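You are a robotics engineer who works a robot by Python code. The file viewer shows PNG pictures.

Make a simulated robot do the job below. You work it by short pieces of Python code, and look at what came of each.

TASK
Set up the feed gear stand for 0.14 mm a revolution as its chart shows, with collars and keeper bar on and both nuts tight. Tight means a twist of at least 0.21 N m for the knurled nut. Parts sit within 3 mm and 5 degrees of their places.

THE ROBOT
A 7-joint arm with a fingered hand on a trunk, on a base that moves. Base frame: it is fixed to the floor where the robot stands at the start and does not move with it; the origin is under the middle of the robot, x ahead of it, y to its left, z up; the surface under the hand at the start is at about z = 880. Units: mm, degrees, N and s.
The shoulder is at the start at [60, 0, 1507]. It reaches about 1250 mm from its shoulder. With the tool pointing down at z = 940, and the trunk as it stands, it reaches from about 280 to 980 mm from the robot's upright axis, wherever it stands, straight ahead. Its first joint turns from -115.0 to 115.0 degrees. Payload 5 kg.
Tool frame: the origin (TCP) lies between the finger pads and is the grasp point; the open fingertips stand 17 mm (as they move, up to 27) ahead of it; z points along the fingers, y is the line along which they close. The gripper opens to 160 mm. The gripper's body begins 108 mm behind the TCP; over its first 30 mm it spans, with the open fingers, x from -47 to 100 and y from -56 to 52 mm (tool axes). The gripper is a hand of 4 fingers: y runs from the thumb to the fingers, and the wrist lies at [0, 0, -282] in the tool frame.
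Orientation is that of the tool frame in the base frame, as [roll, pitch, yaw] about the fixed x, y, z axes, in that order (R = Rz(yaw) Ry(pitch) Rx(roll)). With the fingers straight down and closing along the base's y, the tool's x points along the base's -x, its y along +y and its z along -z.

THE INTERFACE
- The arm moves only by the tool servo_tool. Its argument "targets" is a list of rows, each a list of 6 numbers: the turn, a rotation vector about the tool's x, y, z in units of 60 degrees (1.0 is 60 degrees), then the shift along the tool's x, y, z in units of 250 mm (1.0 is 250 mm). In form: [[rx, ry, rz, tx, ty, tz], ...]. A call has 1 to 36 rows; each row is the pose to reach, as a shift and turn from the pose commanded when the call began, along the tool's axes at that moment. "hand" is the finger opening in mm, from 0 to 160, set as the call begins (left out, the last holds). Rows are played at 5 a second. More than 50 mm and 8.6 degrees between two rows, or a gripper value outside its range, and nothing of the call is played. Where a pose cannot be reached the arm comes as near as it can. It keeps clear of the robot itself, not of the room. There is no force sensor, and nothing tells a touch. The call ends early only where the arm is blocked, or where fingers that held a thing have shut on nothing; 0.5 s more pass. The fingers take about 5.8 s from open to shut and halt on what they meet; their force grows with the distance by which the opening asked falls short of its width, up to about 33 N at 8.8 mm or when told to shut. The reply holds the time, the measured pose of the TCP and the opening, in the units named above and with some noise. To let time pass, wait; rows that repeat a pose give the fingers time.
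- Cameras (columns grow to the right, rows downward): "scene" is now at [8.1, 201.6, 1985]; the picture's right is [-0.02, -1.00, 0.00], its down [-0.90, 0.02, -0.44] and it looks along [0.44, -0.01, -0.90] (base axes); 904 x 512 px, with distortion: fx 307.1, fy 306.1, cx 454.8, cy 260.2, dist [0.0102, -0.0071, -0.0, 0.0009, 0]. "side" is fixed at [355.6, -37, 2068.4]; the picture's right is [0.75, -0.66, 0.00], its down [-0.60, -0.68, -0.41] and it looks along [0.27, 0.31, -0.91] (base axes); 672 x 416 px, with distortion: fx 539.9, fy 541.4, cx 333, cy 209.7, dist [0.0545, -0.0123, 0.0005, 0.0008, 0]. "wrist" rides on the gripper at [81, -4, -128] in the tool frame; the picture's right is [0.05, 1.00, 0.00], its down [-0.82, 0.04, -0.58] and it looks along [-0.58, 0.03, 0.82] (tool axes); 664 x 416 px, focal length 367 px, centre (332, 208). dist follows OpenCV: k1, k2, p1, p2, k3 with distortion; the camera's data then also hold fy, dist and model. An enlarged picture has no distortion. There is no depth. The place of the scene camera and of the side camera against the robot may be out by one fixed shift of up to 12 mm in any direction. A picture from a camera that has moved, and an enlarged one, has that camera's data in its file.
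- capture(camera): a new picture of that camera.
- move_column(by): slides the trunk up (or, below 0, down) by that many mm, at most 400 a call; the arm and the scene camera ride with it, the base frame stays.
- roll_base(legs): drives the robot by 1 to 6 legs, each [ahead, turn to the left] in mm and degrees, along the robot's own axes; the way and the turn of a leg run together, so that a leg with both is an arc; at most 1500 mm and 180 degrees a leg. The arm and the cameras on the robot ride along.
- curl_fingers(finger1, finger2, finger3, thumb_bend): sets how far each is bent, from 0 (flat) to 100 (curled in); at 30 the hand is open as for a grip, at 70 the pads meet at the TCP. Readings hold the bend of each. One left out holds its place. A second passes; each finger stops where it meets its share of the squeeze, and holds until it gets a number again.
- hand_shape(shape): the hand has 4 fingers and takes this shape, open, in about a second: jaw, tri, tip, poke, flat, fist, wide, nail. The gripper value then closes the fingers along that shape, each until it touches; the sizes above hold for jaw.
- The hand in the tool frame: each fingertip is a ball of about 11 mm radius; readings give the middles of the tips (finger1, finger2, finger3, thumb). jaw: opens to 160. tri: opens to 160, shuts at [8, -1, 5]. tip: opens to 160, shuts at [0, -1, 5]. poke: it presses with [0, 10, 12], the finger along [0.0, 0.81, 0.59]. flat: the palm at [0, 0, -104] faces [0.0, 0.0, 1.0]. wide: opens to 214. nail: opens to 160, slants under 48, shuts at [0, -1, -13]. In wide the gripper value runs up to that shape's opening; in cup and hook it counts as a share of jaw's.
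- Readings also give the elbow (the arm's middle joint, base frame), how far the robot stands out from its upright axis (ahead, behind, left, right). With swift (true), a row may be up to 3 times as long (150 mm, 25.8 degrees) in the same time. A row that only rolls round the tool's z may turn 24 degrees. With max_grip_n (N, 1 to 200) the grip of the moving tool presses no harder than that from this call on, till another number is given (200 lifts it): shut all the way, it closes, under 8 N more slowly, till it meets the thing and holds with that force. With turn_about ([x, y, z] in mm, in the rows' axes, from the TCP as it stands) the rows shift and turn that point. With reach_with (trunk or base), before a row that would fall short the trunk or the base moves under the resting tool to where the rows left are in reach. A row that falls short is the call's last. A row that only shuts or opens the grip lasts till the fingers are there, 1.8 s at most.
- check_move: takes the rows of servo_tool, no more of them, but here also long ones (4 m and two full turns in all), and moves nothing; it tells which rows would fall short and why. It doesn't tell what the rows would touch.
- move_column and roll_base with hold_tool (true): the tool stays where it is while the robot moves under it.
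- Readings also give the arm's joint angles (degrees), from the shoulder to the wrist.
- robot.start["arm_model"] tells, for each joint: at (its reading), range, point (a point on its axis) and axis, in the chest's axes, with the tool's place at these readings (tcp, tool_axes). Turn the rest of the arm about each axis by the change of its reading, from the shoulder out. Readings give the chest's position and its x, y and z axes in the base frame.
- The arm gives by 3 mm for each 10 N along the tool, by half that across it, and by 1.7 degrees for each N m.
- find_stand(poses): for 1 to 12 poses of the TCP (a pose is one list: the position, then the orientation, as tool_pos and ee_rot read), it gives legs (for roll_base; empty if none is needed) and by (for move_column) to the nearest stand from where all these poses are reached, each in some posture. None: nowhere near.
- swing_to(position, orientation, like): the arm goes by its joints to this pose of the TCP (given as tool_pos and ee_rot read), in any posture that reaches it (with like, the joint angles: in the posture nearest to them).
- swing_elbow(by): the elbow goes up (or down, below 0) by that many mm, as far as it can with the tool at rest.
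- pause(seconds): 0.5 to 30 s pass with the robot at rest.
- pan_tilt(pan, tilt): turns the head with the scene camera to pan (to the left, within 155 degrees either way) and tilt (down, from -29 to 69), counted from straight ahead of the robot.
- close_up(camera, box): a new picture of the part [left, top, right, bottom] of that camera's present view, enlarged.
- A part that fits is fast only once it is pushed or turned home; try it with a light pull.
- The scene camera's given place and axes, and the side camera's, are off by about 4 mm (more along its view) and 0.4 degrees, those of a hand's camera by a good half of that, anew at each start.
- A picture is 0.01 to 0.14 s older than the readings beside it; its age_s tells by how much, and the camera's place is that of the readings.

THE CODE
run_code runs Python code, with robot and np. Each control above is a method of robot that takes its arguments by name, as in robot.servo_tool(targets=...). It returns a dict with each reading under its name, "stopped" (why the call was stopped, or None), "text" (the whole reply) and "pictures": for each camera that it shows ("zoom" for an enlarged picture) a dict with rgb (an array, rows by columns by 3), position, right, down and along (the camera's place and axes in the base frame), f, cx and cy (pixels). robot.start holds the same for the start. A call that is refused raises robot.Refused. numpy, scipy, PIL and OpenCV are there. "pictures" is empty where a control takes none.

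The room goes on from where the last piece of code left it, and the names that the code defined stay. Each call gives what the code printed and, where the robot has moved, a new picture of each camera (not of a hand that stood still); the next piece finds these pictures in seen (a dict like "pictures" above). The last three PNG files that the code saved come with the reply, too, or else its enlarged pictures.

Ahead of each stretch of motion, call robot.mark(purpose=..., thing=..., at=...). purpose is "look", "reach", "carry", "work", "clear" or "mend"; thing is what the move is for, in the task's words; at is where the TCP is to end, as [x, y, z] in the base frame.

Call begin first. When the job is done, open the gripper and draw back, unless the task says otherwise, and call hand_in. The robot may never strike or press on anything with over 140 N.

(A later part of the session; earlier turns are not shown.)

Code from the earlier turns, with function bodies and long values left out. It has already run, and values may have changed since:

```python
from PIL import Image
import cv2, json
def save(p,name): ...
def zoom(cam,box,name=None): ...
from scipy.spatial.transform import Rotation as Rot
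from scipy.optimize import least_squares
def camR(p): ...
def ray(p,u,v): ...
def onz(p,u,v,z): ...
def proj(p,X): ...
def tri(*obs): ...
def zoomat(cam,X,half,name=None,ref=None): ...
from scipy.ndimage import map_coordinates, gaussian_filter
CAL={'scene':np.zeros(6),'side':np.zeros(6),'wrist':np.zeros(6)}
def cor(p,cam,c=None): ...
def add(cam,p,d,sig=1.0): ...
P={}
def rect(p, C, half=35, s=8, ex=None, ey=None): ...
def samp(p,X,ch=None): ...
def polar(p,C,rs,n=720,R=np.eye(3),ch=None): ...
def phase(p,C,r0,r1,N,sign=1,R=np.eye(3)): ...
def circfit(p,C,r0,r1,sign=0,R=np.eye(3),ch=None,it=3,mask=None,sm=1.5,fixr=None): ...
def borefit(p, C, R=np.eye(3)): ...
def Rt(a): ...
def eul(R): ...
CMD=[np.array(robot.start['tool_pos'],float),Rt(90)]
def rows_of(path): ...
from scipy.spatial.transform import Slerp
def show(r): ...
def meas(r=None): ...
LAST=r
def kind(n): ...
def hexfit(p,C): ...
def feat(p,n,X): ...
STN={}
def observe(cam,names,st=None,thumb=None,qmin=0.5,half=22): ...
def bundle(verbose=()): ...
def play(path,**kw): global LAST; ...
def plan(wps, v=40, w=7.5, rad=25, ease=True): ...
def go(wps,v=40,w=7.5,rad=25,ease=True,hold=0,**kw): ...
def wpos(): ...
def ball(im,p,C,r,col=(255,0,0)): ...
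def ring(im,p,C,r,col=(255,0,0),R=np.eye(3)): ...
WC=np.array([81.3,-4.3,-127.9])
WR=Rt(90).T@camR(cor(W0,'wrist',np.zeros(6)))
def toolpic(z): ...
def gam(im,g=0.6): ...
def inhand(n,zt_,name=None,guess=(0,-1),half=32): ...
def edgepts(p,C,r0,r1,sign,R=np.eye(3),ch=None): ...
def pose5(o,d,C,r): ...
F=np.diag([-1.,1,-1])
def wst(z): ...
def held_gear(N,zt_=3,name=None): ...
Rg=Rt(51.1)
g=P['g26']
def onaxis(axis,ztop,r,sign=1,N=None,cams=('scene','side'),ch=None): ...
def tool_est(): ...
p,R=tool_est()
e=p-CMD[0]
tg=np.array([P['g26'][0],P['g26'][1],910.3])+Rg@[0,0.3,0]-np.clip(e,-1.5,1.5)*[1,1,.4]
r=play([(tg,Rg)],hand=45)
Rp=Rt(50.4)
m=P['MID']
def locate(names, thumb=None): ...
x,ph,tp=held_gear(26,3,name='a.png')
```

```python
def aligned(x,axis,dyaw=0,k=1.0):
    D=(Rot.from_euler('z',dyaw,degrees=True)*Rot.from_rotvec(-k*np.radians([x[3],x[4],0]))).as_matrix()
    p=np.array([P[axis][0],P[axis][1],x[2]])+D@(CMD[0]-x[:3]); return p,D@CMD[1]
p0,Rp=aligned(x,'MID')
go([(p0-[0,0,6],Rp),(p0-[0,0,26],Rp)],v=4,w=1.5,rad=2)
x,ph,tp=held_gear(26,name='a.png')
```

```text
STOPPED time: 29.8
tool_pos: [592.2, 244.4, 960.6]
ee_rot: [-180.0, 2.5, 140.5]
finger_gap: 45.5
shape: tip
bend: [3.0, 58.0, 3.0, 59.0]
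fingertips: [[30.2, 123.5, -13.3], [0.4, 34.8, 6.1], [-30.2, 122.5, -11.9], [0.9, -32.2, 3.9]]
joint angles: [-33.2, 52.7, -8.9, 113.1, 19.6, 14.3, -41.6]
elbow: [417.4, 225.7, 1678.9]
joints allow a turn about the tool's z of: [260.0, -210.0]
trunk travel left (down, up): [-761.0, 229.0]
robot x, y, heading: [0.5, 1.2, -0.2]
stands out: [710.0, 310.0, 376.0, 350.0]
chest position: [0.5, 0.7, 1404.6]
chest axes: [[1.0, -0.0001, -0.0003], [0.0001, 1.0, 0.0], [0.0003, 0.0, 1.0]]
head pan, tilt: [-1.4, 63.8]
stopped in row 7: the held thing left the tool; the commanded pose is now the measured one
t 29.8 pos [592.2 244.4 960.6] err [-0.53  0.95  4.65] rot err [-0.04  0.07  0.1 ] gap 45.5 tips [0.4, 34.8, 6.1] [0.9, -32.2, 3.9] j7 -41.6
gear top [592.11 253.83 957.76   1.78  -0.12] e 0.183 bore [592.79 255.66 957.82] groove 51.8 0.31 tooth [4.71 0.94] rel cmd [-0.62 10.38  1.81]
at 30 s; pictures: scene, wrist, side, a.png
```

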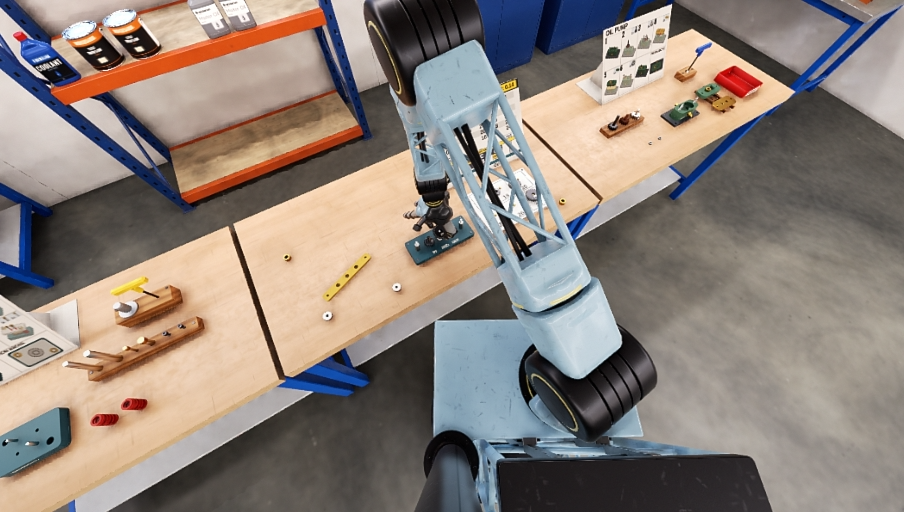

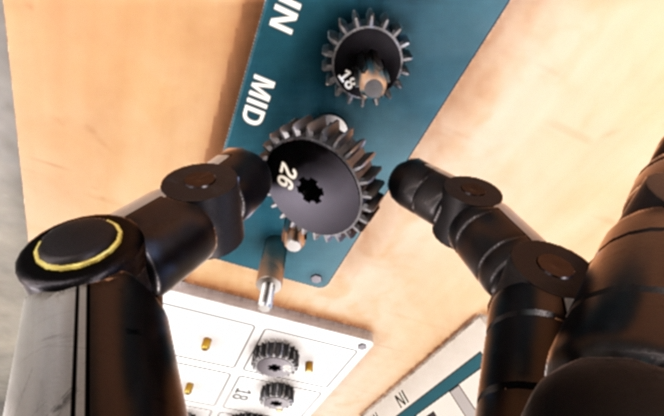

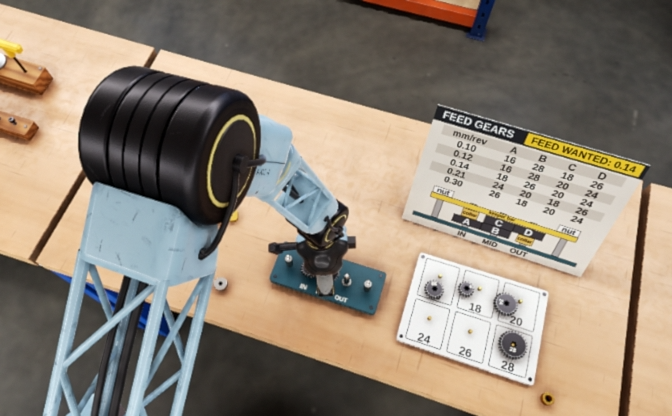

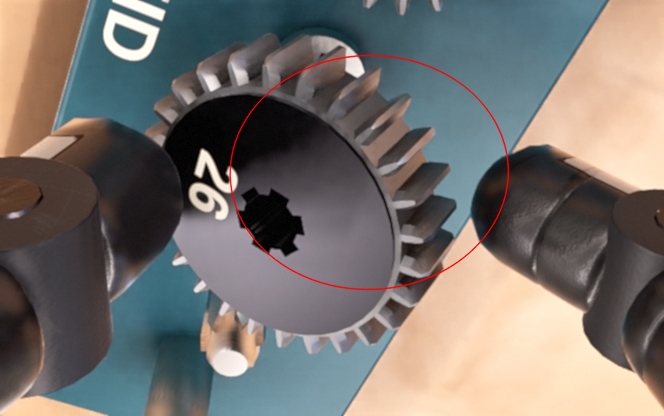

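```python
CMD[0],CMD[1]=meas()
zz=zoomat('scene',P['MID'],45,'a.png'); zd=zoomat('side',P['MID'],45,'b.png')
locate(['IN','OUT','postR']); tool_est()
zw=zoomat('wrist',P['MID']+[0,0,5],36); Image.fromarray(gam(zw['rgb'],.55)).resize((1328,832),Image.BICUBIC).save('c.png')
```

```text
IN [-0.07 -0.43] 3.5 0.91
OUT [ 0.05 -0.58] 3.56 0.86
postR [ 0.11 -0.62] 3.01 0.92
station [ 0.39 -0.24  0.1   0.    0.    0.  ] res [-0.03 -0.01  0.01 -0.02  0.02  0.02]
tool est - cmd [ 0.06 -0.72  0.35] [-0.07 -0.04 -0.06]
at 30 s; pictures: a.png, b.png, c.png
```

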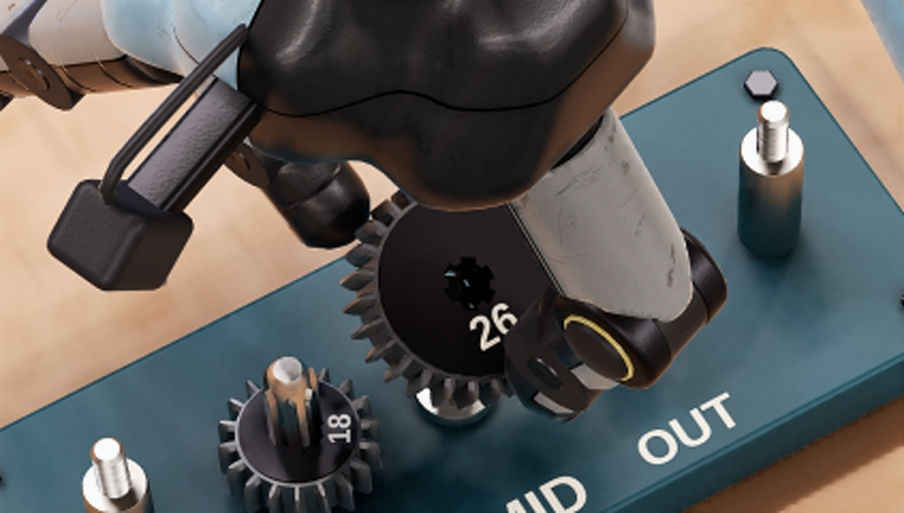

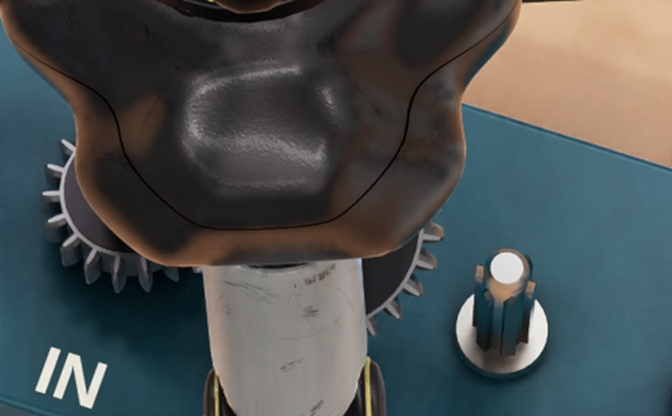

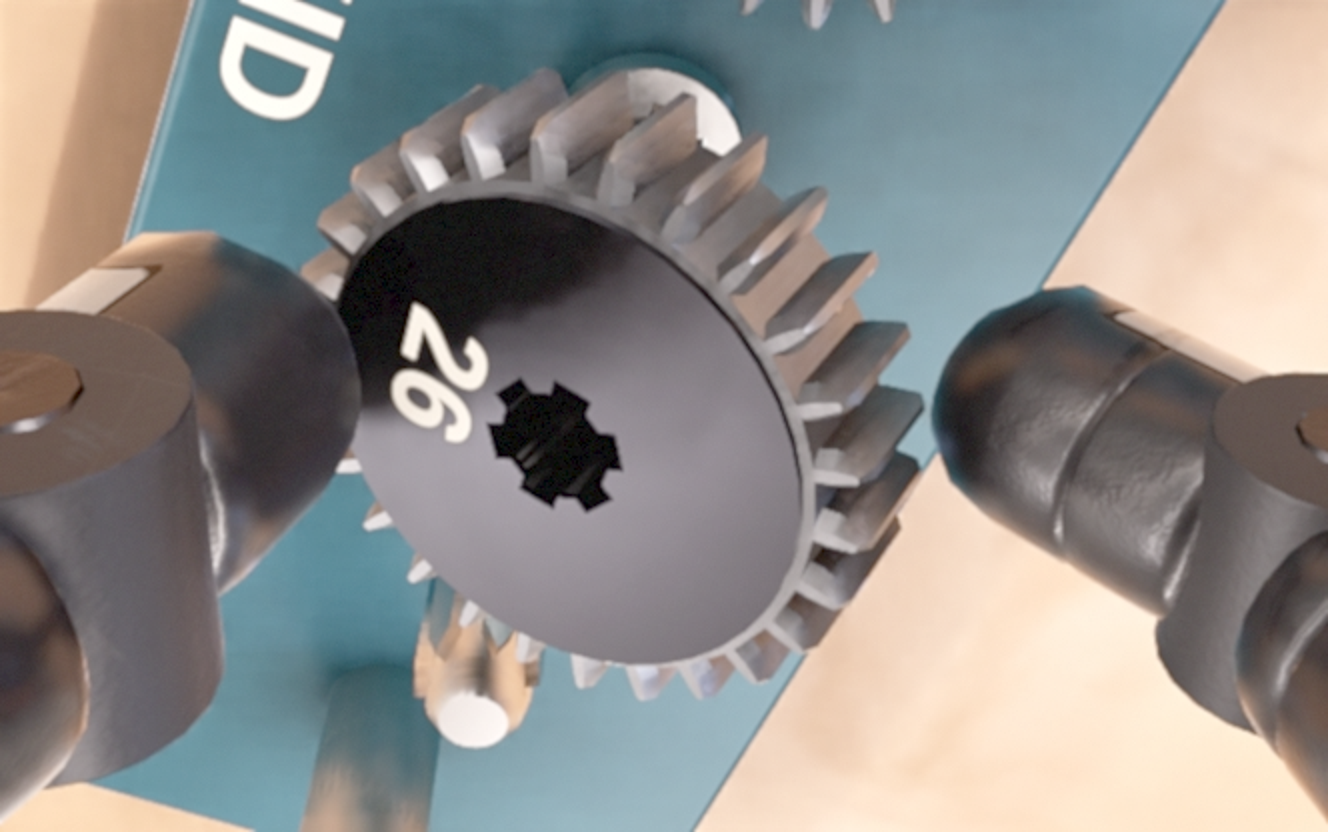

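```python
q=wst(zw)
pts=np.array([(350,272),(400,218),(450,201),(510,197),(570,207),(640,238),(700,283),(750,338),(785,402),(802,470),(798,545),(770,603),(725,642),(660,663),(590,658),(520,632),(450,584),(400,527),(365,462)])/2-.25
d=np.array([ray(q,*uv)[1] for uv in pts]); o=q['position']
Cg,res_=tri((q,555/2,446/2),(cor(zz,'scene'),469,283)); print(Cg,res_)
def pose5(o,d,C,r,t0=(0,0)):
    def f(x):
        n=Rot.from_rotvec(np.radians([x[3],x[4],0])).apply([0,0,1.]); X=o+d*(((x[:3]-o)@n)/(d@n))[:,None]
        return np.linalg.norm(X-x[:3],axis=1)-r
    s=least_squares(f,list(C)+list(t0),loss='cauchy',f_scale=0.3); s=least_squares(f,s.x,loss='cauchy',f_scale=0.05); return s.x,np.median(np.abs(s.fun))
x,e=pose5(o,d,Cg,22.62,(25,-15)); print(x,e)
Rg_=Rot.from_rotvec(np.radians([x[3],x[4],0])).as_matrix()
x,e=pose5(*edgepts(q,x[:3],22.1,23.1,1,Rg_),x[:3],22.62,x[3:]); print(x,e)
Rg_=Rot.from_rotvec(np.radians([x[3],x[4],0])).as_matrix(); n=Rg_[:,2]
print('n',n,'az',np.degrees(np.arctan2(n[1],n[0])),'bottom',x[:3]-15*n,'tip in gear frame',Rg_.T@(P['MID']-x[:3]),borefit(q,x[:3],Rg_),phase(q,x[:3]-.3*n,24.1,25.7,26,R=Rg_))
p,R=tool_est()
for i in (1,3):
    T=p+R@np.array(LAST['fingertips'][i]); print(T,Rg_.T@(T-x[:3]))
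```

```text
[589.1  236.59 958.32] [0.01 0.01]
[590.6  235.75 955.76  19.   -17.94] 0.054457667075524796
[590.06 236.05 956.58  19.53 -17.83] 0.03104610953303677
n [-0.3  -0.33  0.9 ] az -132.3904208202624 bottom [594.56 240.98 943.15] tip in gear frame [ 0.72  3.46 -9.24] (array([589.97, 235.6 , 956.39]), np.float64(4.645841207019356), array([5.15, 6.49]), np.float64(0.8584905660377359)) (np.float64(6.561071955315065), np.float64(11.512630709058955))
tool est - cmd [ 0.06 -0.72  0.35] [-0.07 -0.04 -0.06]
[614.33 270.58 954.82] [ 20.79  30.72 -20.23]
[571.2  219.31 957.03] [-16.96 -14.65  11.56]
at 30 s; pictures: none, as the robot has not moved
```

```python
robot.mark(purpose='mend',thing='gear B (26 teeth) cocked on the MID shaft',at=[float(a) for a in CMD[0]])
r=play([tuple(CMD)],hand=68)
zz=zoomat('scene',P['MID']-[0,0,10],45,'a.png')
zw=zoomat('wrist',P['MID']-[0,0,10],50); Image.fromarray(gam(zw['rgb'],.6)).resize((1328,832),Image.BICUBIC).save('c.png')
```

```text
t 31.0 pos [592.1 244.9 960.4] err [-0.1  0.5 -0.2] rot err [0. 0. 0.] gap 67.0 tips [-0.1, 43.4, 5.9] [-0.6, -45.5, 4.5] j7 -41.6
at 31 s; pictures: scene, wrist, side, a.png, c.png
```

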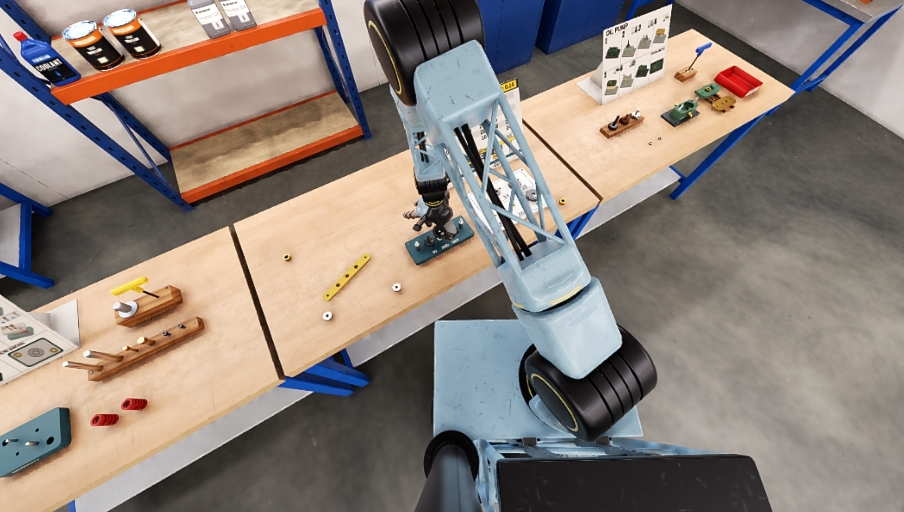

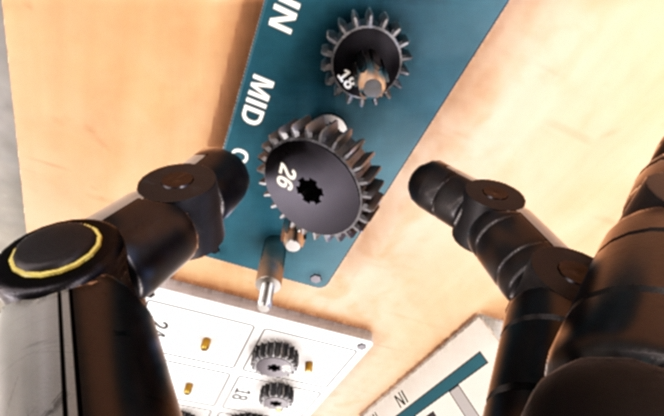

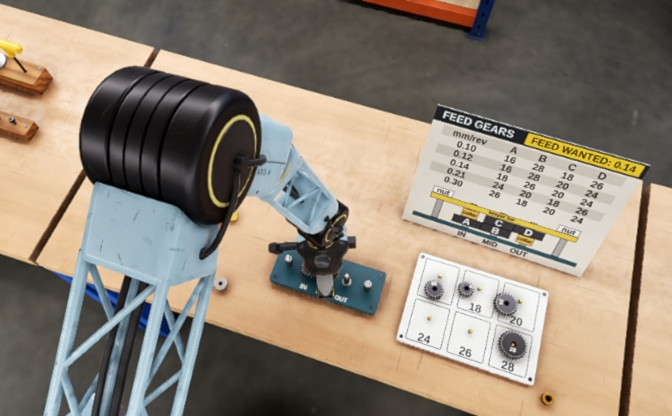

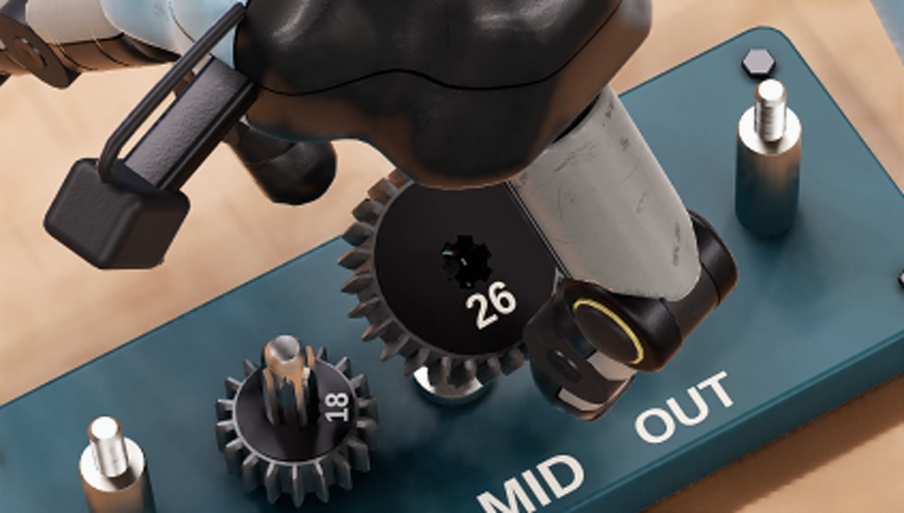

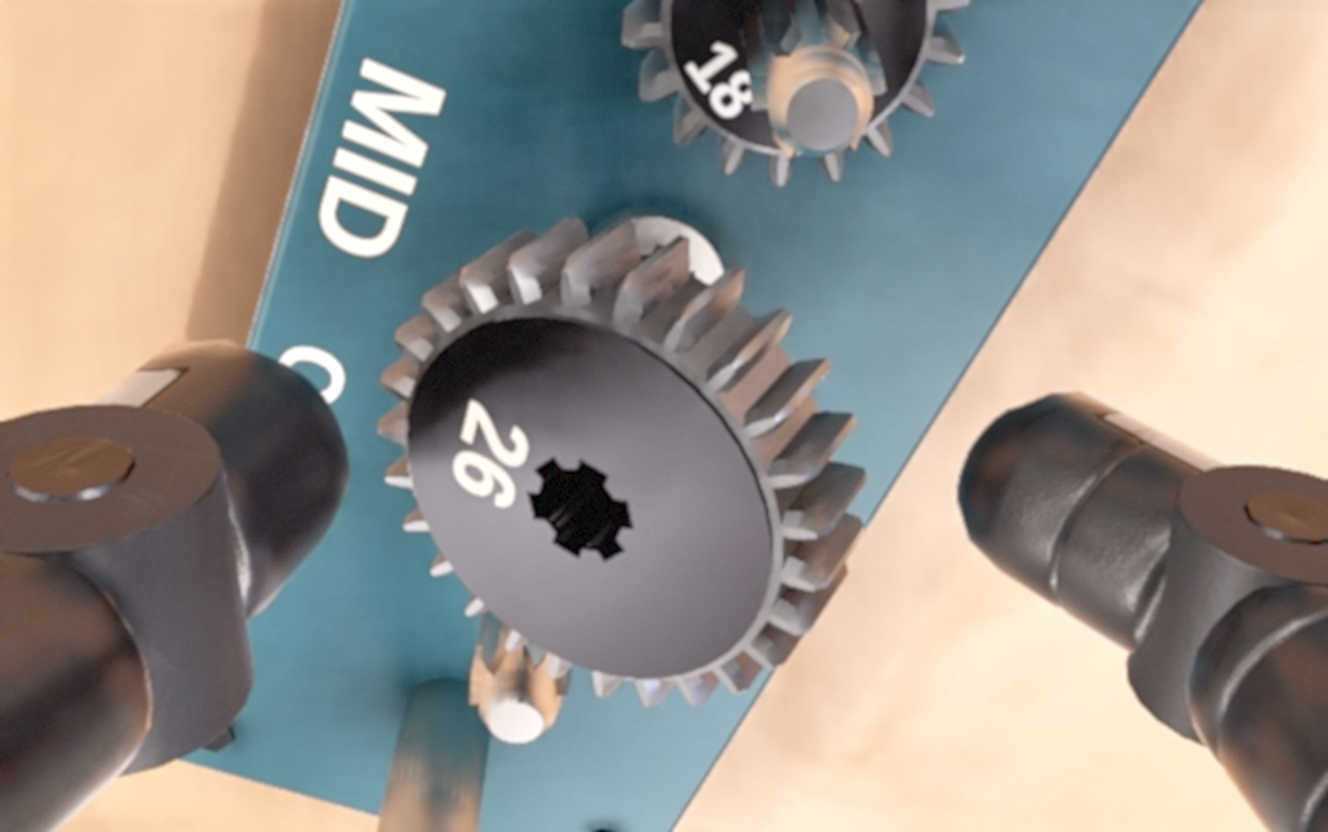

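```python
locate(['IN','OUT','postR']); p,R=tool_est()
zw=zoomat('wrist',x[:3]-[0,0,5],33); q=wst(zw)
for i in range(2):
    x,e=pose5(*edgepts(q,x[:3],21.8,23.2,1,Rg_),x[:3],22.62,x[3:]); Rg_=Rot.from_rotvec(np.radians([x[3],x[4],0])).as_matrix()
print(x,e); n=Rg_[:,2]
Cb,ph,_,_=borefit(q,x[:3]-.3*n,Rg_); qs=cor(zz,'scene'); Cs=borefit(qs,Cb,Rg_); print(Cb,ph,Cs)
print(tri((q,*proj(q,Cb)),(qs,*proj(qs,Cs[0]))), [feat(qs,k,P[k])[0]-P[k] for k in ('postL','postR')])
tp=phase(q,x[:3]-.3*n,24.1,25.7,26,R=Rg_)[0]; print(tp)
im=cv2.resize(gam(zw['rgb'],.6),None,fx=2,fy=2,interpolation=cv2.INTER_CUBIC); q2=dict(q); q2['f']*=2; q2['cx']=q['cx']*2+.5; q2['cy']=q['cy']*2+.5
ring(im,q2,x[:3],22.62,R=Rg_); ring(im,q2,x[:3]-.4*n,27.5,(0,255,0),R=Rg_); ring(im,q2,x[:3]-15*n,23.5,(0,0,255),R=Rg_)
Image.fromarray(im).save('a.png')
```

```text
IN [-0.13 -0.4 ] 3.5 0.93
OUT [ 0.01 -0.55] 3.56 0.9
postR [ 0.06 -0.6 ] 3.01 0.9
station [ 0.39 -0.2   0.15  0.    0.    0.  ] res [-0.03 -0.01  0.01 -0.02  0.01  0.02]
tool est - cmd [ 0.08 -0.49  0.43] [-0.04 -0.06 -0.05]
[589.24 236.72 957.98  19.44 -17.3 ] 0.04139664867108017
[589.52 236.2  957.55] 4.727689829456386 (array([589.37, 236.91, 957.76]), np.float64(6.426399200510499), array([5.28, 6.62]), np.float64(0.6460674157303371))
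(array([588.77, 236.86, 958.85]), array([0.07, 0.07])) [array([-0.14, -0.01,  0.  ]), array([-0.09,  0.01,  0.  ])]
6.439806501629903
at 31 s; pictures: a.png
```

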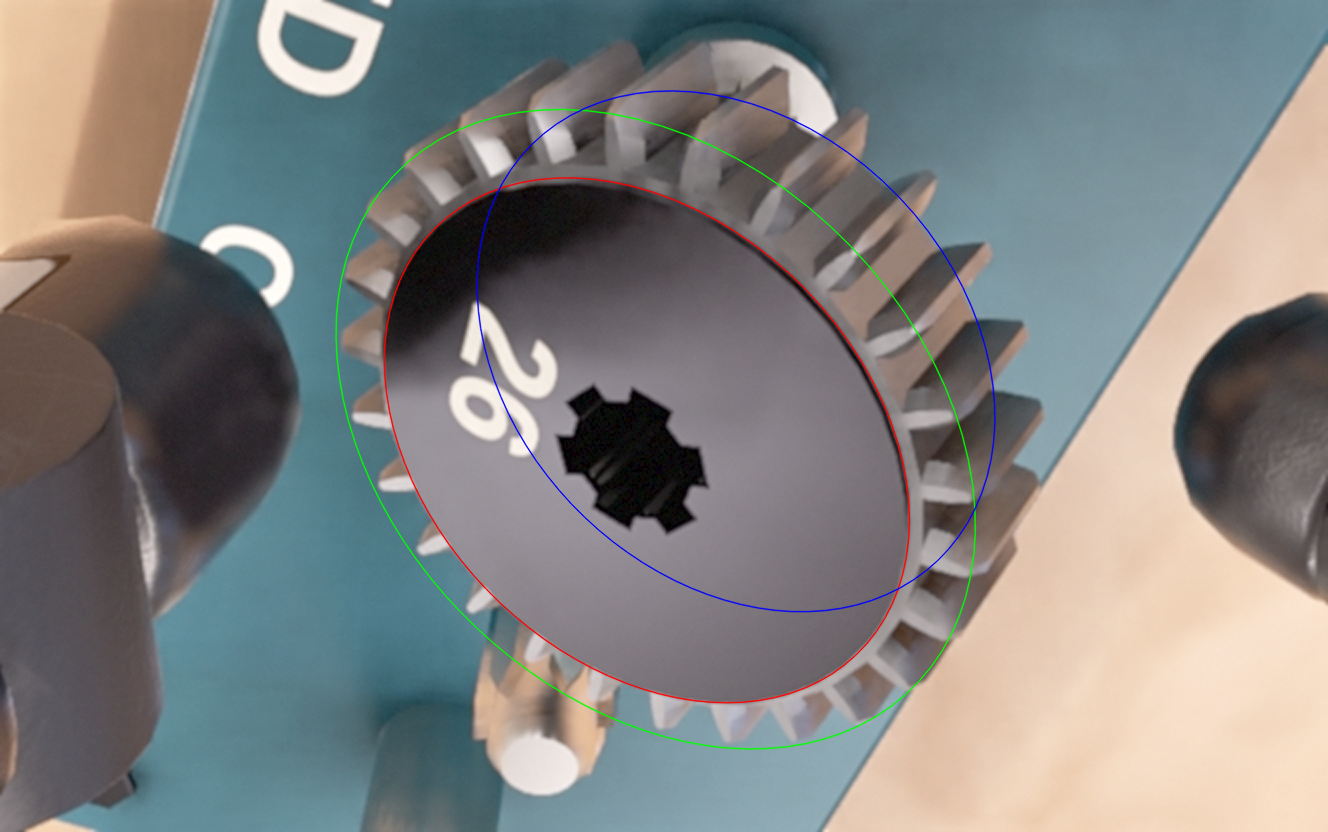

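```python
top=np.array([589.1,236.8,958.3]); Rq=Rg_@Rt(54.9); tq=top-2.7*n+Rq@[0,0.5,0]-(p-CMD[0])
path=plan([(tq,Rq)],v=5,w=4.5); cl=[]
for pp,RR in path:
    c=[]
    for T,rr in (([0,43.4,5.9],11),([0,-45.5,4.2],12.5)):
        l=Rg_.T@(pp+RR@T-top); c.append(np.hypot(max(np.hypot(*l[:2])-27.8,0),max(l[2],-15-l[2],0))-rr)
    cl.append(c)
print(np.array(cl).T)
assert np.min(cl)>0.5
robot.mark(purpose='mend',thing='gear B (26 teeth) cocked on the MID shaft',at=[float(a) for a in tq])
play(path)
zw=zoomat('wrist',top,42); Image.fromarray(gam(zw['rgb'],.6)).save('b.png')
q=toolpic(zw); C=borefit(q,[0,-.5,-2.5],F)[0]; print(C)
if np.linalg.norm(C[:2]-[0,-.5])<2:
    r=play([(tq,Rq)],hand=0,max_grip_n=12); show(r)
    zw=zoomat('wrist',top,42); Image.fromarray(gam(zw['rgb'],.6)).save('a.png')
```

```text
[[8.57 7.96 7.28 6.72 6.33 5.87 5.43 5.23]
 [3.15 1.84 1.05 1.25 2.34 3.62 4.33 4.57]]
t 33.1 pos [588.4 238.1 956.9] err [-1.66 -0.44  1.24] rot err [-0.09 -0.34 -0.13] gap 67.3 tips [-0.1, 43.4, 5.9] [-0.6, -45.5, 4.5] j7 -51.6
[-0.35 -0.72 -2.5 ]
t 34.7 pos [588.6 237.8 956.6] err [-1.46 -0.74  0.94] rot err [-0.14 -0.06 -0.04] gap 50.7 tips [0.2, 34.6, 6.9] [0.4, -37.9, 3.3] j7 -51.6
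{'stopped': None, 'time': 34.7, 'tool_pos': [588.6, 237.8, 956.6], 'ee_rot': [154.2, 3.0, 144.2], 'finger_gap': 50.7, 'bend': [12.0, 58.0, 12.0, 57.0], 'fingertips': [[29.6, 113.1, -4.9], [0.2, 34.6, 6.9], [-30.3, 112.9, -4.6], [0.4, -37.9, 3.3]], 'joint angles': [2.2, 56.5, 21.9, 126.6, 3.7, -21.6, -51.6], 'chest position': [0.4, 0.9, 1404.6]}
at 35 s; pictures: scene, wrist, side, b.png, a.png
```

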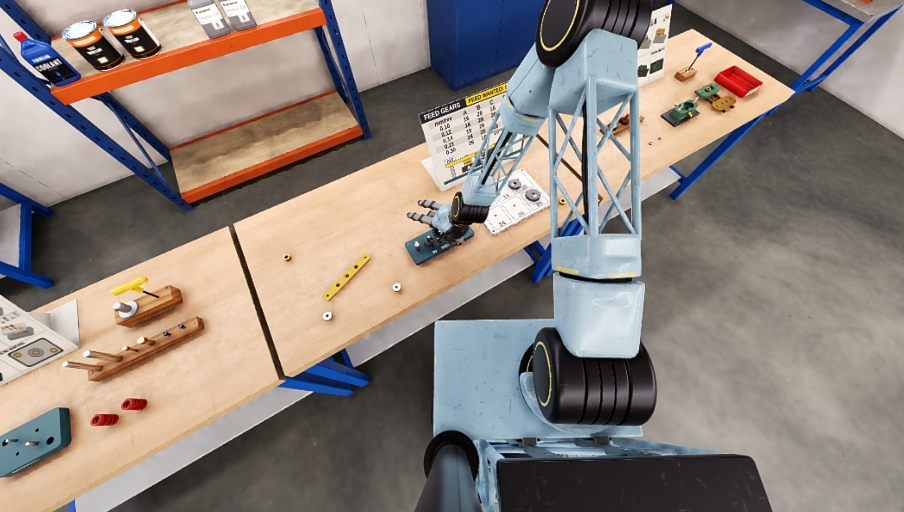

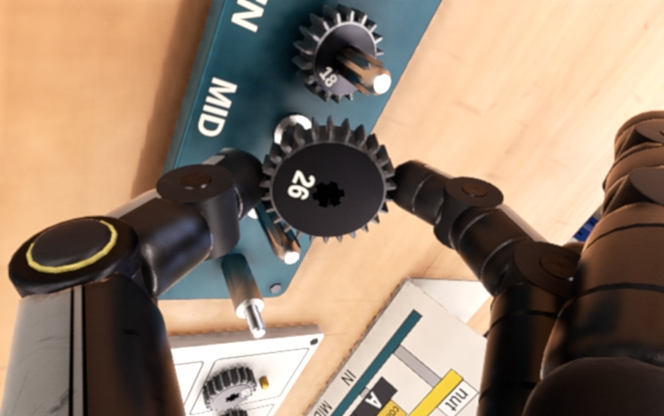

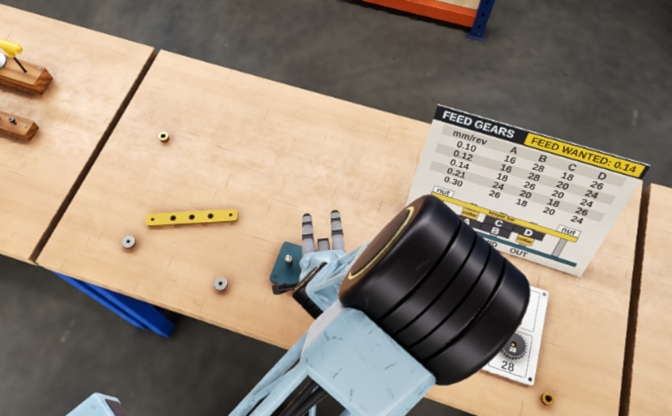

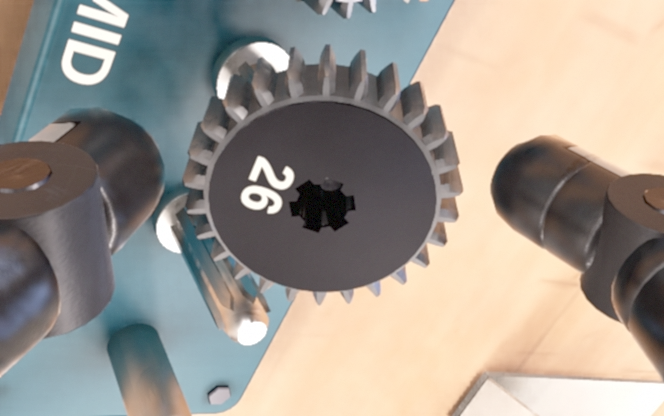

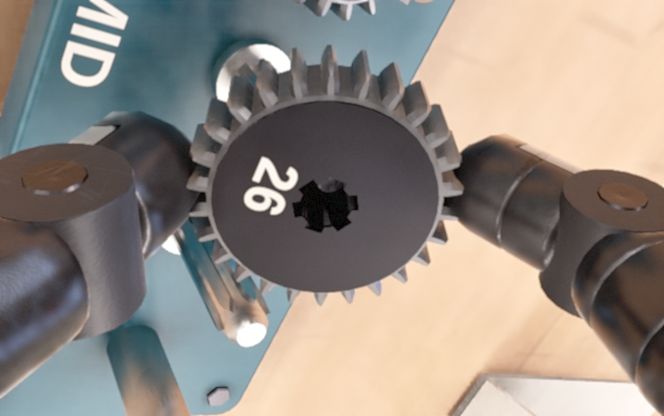

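```python
bot=top-15*n; loc=CMD[1].T@(bot-CMD[0]); R1=Rt(50.4); sl=Slerp([0,1],Rot.from_matrix([CMD[1],R1])); b1=np.array([P['MID'][0],P['MID'][1],bot[2]+3])
path=[]
for s in (1-np.cos(np.linspace(0,np.pi,11)[1:]))/2:
    RR=sl(s).as_matrix(); path.append((bot+(b1-bot)*min(1,s*1.6)-RR@loc,RR))
robot.mark(purpose='mend',thing='gear B (26 teeth) cocked on the MID shaft',at=[float(a) for a in path[-1][0]])
play(path)
locate(['IN','postR','shL']); x,ph,tp=held_gear(26,-2,name='a.png'); print(P['MID']); tool_est();
```

```text
t 37.1 pos [592.6 243.8 958.4] err [-0.85  0.77 -1.2 ] rot err [0.14 0.01 0.1 ] gap 50.6 tips [0.2, 34.6, 6.9] [0.4, -37.9, 3.3] j7 -42.4
IN [0.47 0.62] 3.53 0.91
postR [ 1.11 -0.48] 3.05 0.86
station [-0.63 -0.4   1.13  0.01 -0.   -0.  ] res [-0.01  0.04  0.01 -0.02]
gear top [593.35 243.63 962.26  -1.46   1.37] e 0.031 bore [593.53 243.44 962.26] groove 59.1 0.83 tooth [ 1.99 25.18] rel cmd [-0.1   0.6   2.66]
[593.33 242.31 949.67]
tool est - cmd [-0.17  0.18  0.38] [ 0.16  0.03 -0.04]
at 37 s; pictures: scene, wrist, side, a.png
```

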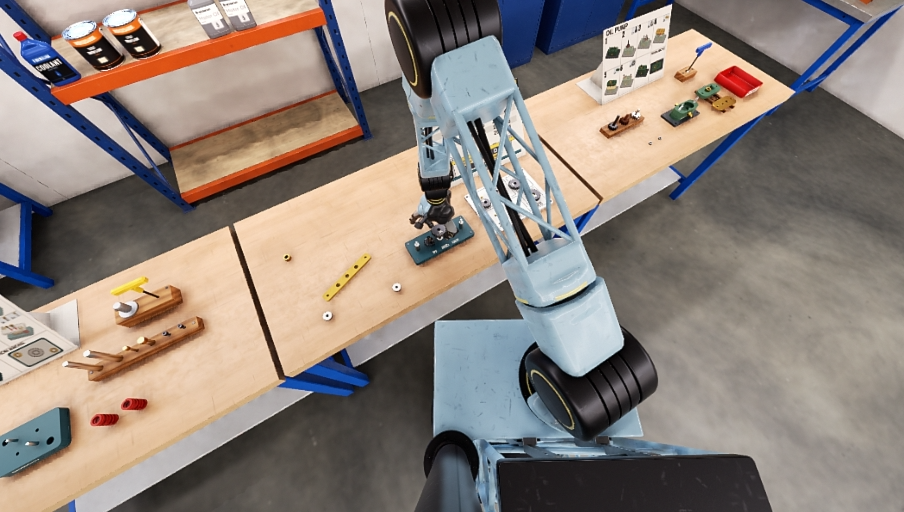

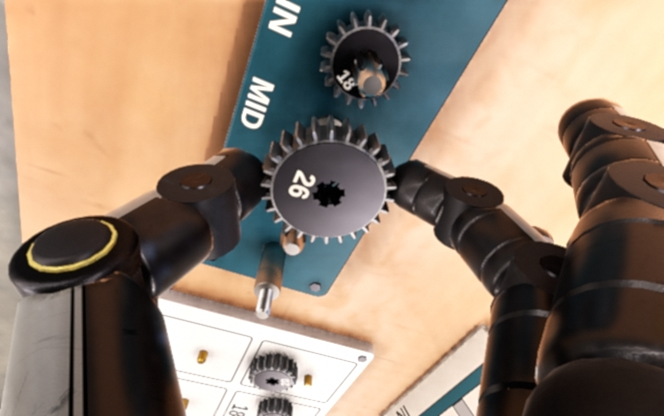

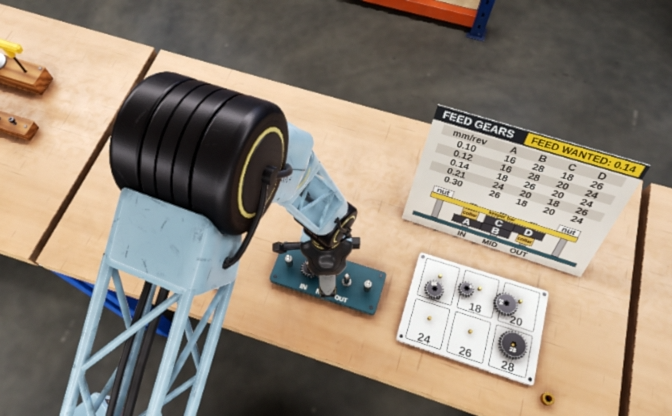

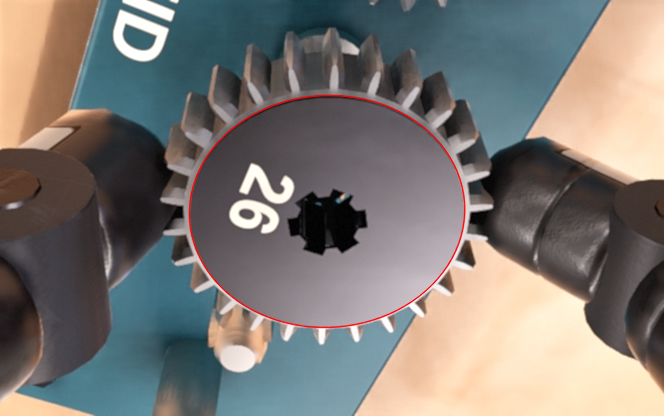

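```python
robot.mark(purpose='carry',thing='gear B (26 teeth) onto the MID shaft',at=[593.4,242.3,917])
p0,Rp=aligned(x,'MID',k=.7)
go([(p0-[0,0,2],Rp),(p0-[0,0,16],Rp)],v=3,w=1.5,rad=1)
locate(['IN','postR','OUT']); x,ph,tp=held_gear(26,-2.5,name='a.png'); tool_est();
zz=zoomat('scene',P['MID']-[0,0,15],45,'b.png')
```

```text
t 39.0 pos [592.8 241.  945. ] err [-0.68 -0.75  1.41] rot err [ 0.01 -0.15  0.  ] gap 50.5 tips [0.2, 34.6, 6.9] [0.4, -37.9, 3.3] j7 -43.3
IN [-1.26 -0.63] 3.51 0.94
postR [-0.9 -1. ] 2.98 0.94
OUT [-0.97 -0.9 ] 3.56 0.86
station [1.24 0.32 0.75 0.   0.   0.01] res [-0.09 -0.    0.01  0.02  0.04 -0.03]
gear top [593.58 241.77 946.58   0.52   1.34] e 0.034 bore [592.62 242.24 946.61] groove 54.6 0.47 tooth [ 1.98 28.55] rel cmd [0.11 0.02 3.  ]
tool est - cmd [-0.17 -0.57  0.66] [-0.   -0.06 -0.06]
at 39 s; pictures: scene, wrist, side, a.png, b.png
```

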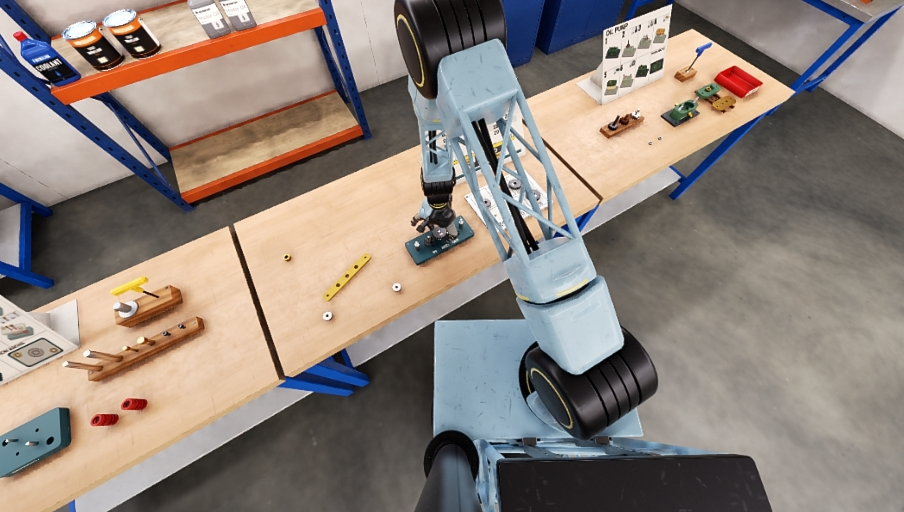

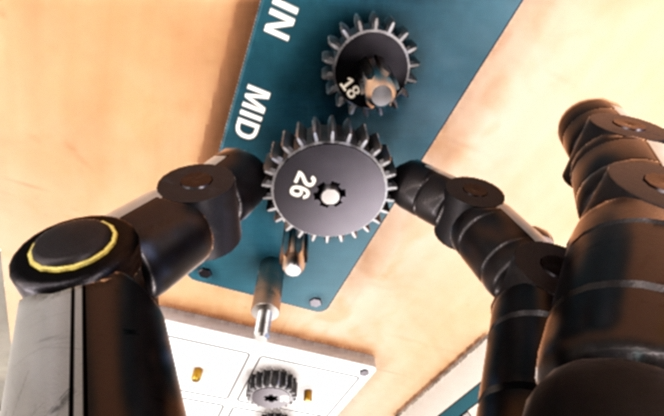

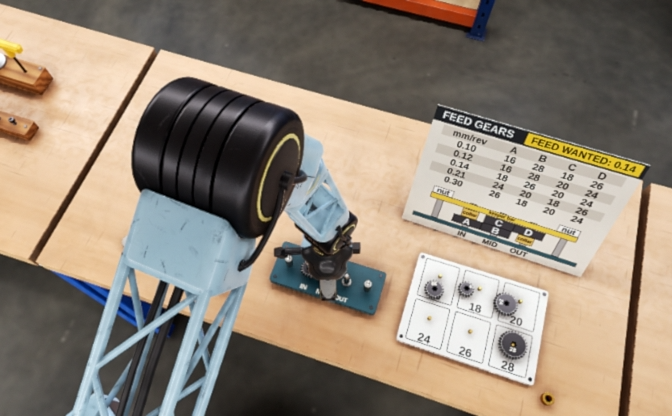

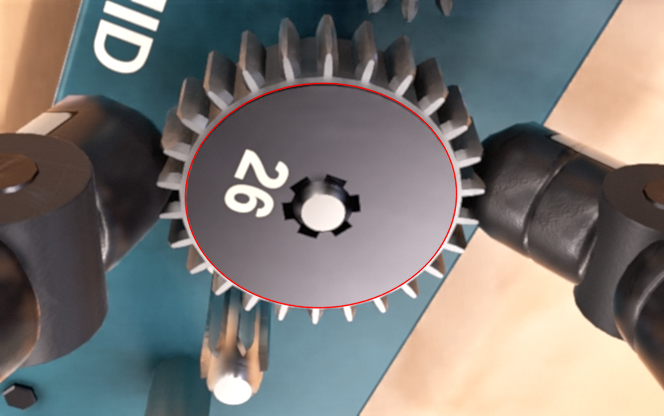

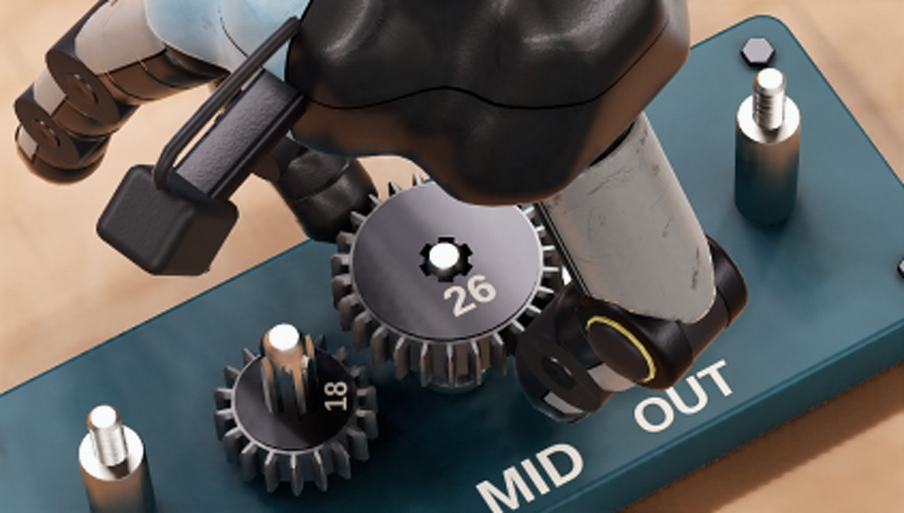

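```python
p0=CMD[0]+[-.2,.4,0]
go([([p0[0],p0[1],919.3],Rp)],v=5)
zw=zoomat('wrist',CMD[0],45,'a.png')
robot.mark(purpose='clear',thing='gear B (26 teeth)',at=[593,242,1000])
play([tuple(CMD)],hand=66)
zz=zoomat('scene',P['MID']-[0,0,25],45,'b.png')
onaxis('MID',919.7,22.62,N=26,cams=('scene',))
```

```text
t 40.6 pos [593.1 242.1 919.3] err [-0.18 -0.05  0.  ] rot err [-0.01 -0.01  0.  ] gap 50.5 tips [0.2, 34.6, 6.9] [0.4, -37.9, 3.3] j7 -43.3
t 42.4 pos [593.2 242.3 919.1] err [-0.08  0.15 -0.2 ] rot err [ 0.01 -0.15  0.  ] gap 65.4 tips [0.3, 43.4, 6.0] [-0.9, -45.7, 4.9] j7 -43.3
scene MID top z 920.36 above flange 15.58 side off [ 0. -0.] r 22.63 q 0.74 0.72 [ 1.72 19.45]
at 42 s; pictures: scene, wrist, side, a.png, b.png
```

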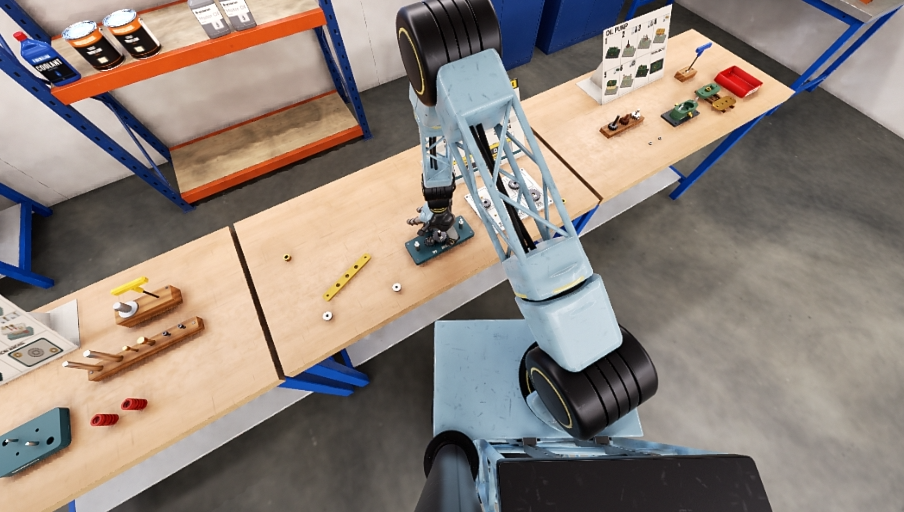

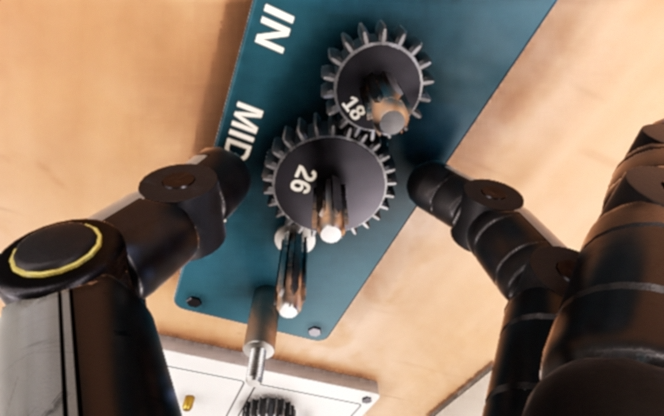

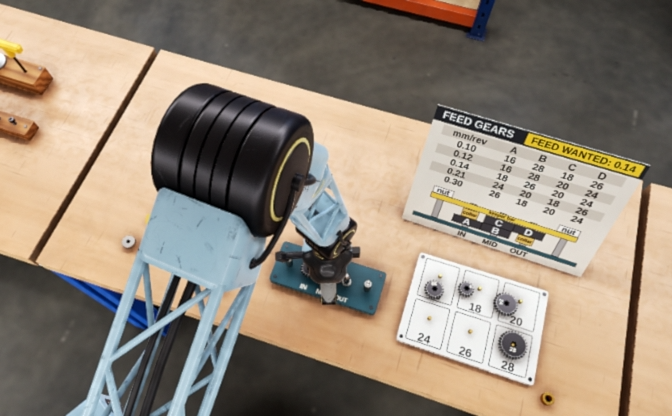

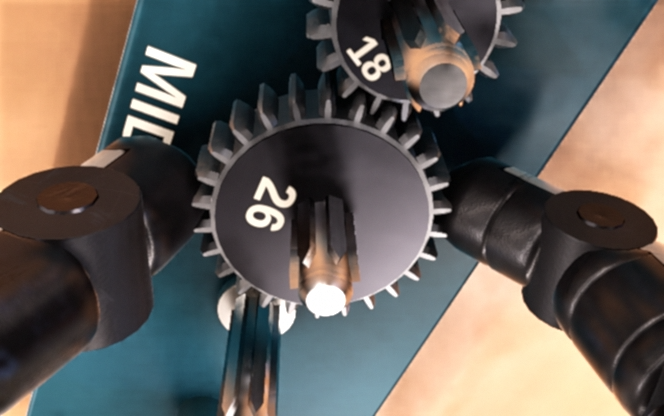

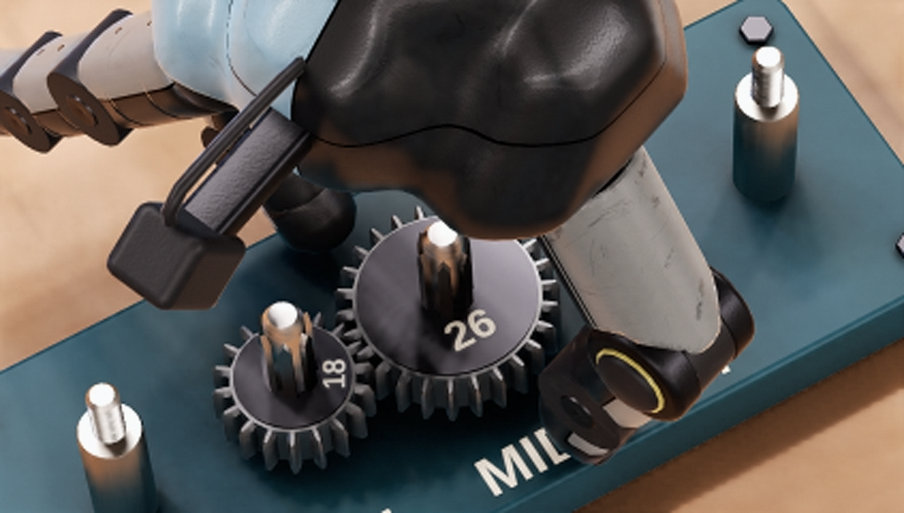

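```python
c=P['col2']; Rg=Rt(15)
robot.mark(purpose='reach',thing='collar for the OUT shaft',at=[float(c[0]),float(c[1]),898])
go([([CMD[0][0],CMD[0][1],1008],Rt(50)),([c[0],c[1],990],Rg),([c[0],c[1],940],Rg)],v=45,w=5,rad=30)
observe('wrist',['col2','t3','g28'],thumb='a.png'); print(P['col2']); tool_est()
onaxis('MID',919.7,22.62,N=26); onaxis('IN',919.7,14.62,N=18)
zw=zoomat('wrist',c-[0,0,8],25,'b.png'); q=wst(zw); print(circfit(q,c,9.5,13,-1,ch=[0,1,0]),circfit(q,c,5,9,1))
for cam in ('scene','side'):
    z=zoomat(cam,P['col1'],25); q=cor(z,cam); print(circfit(q,P['col1'],9.5,13,-1,ch=[0,1,0]),circfit(q,P['col1'],5,9,1))
save(z,'c.png')
```

```text
t 46.3 pos [ 761.1 -248.5  941. ] err [ 1.19 -0.49  1.  ] rot err [-0.02 -0.32  0.2 ] gap 65.5 tips [0.3, 43.4, 6.0] [-0.9, -45.7, 4.9] j7 -50.9
wrist col2 [ 1.81 -0.54] 7.2 0.93 
wrist t3 [ 1.88 -0.23] 3.94 0.99 
[ 759.91 -248.01  896.4 ]
tool est - cmd [ 0.19 -0.85  2.16] [ 0.04 -0.28  0.13]
scene MID top z 920.35 above flange 15.57 side off [-0.    0.02] r 22.64 q 0.91 0.93 [ 1.79 32.98]
side MID top z 920.63 above flange 15.85 side off [ 0.08 -0.07] r 22.59 q 0.97 1.0 [ 1.77 32.12]
scene IN top z 919.93 above flange 15.15 side off [ 0.05 -0.34] r 14.64 q 0.77 0.93 [ 0.58 31.17]
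side IN top z 919.41 above flange 14.63 side off [ 0.16 -0.11] r 14.57 q 0.95 1.0 [ 0.56 28.65]
(array([ 761.69, -248.58,  896.4 ]), np.float64(11.72111049578943), np.float64(0.7333333333333333)) (array([ 761.71, -248.53,  896.4 ]), np.float64(7.205949288299406), np.float64(1.0))
(array([527.05, 797.59, 896.4 ]), np.float64(11.381896131484202), np.float64(0.7388888888888889)) (array([527.06, 797.56, 896.4 ]), np.float64(7.252193560365144), np.float64(0.8277777777777777))
(array([527.28, 797.72, 896.4 ]), np.float64(11.30989896699327), np.float64(0.7277777777777777)) (array([527.12, 797.54, 896.4 ]), np.float64(7.213738289880319), np.float64(0.7611111111111111))
at 46 s; pictures: scene, wrist, side, a.png, b.png, c.png
```

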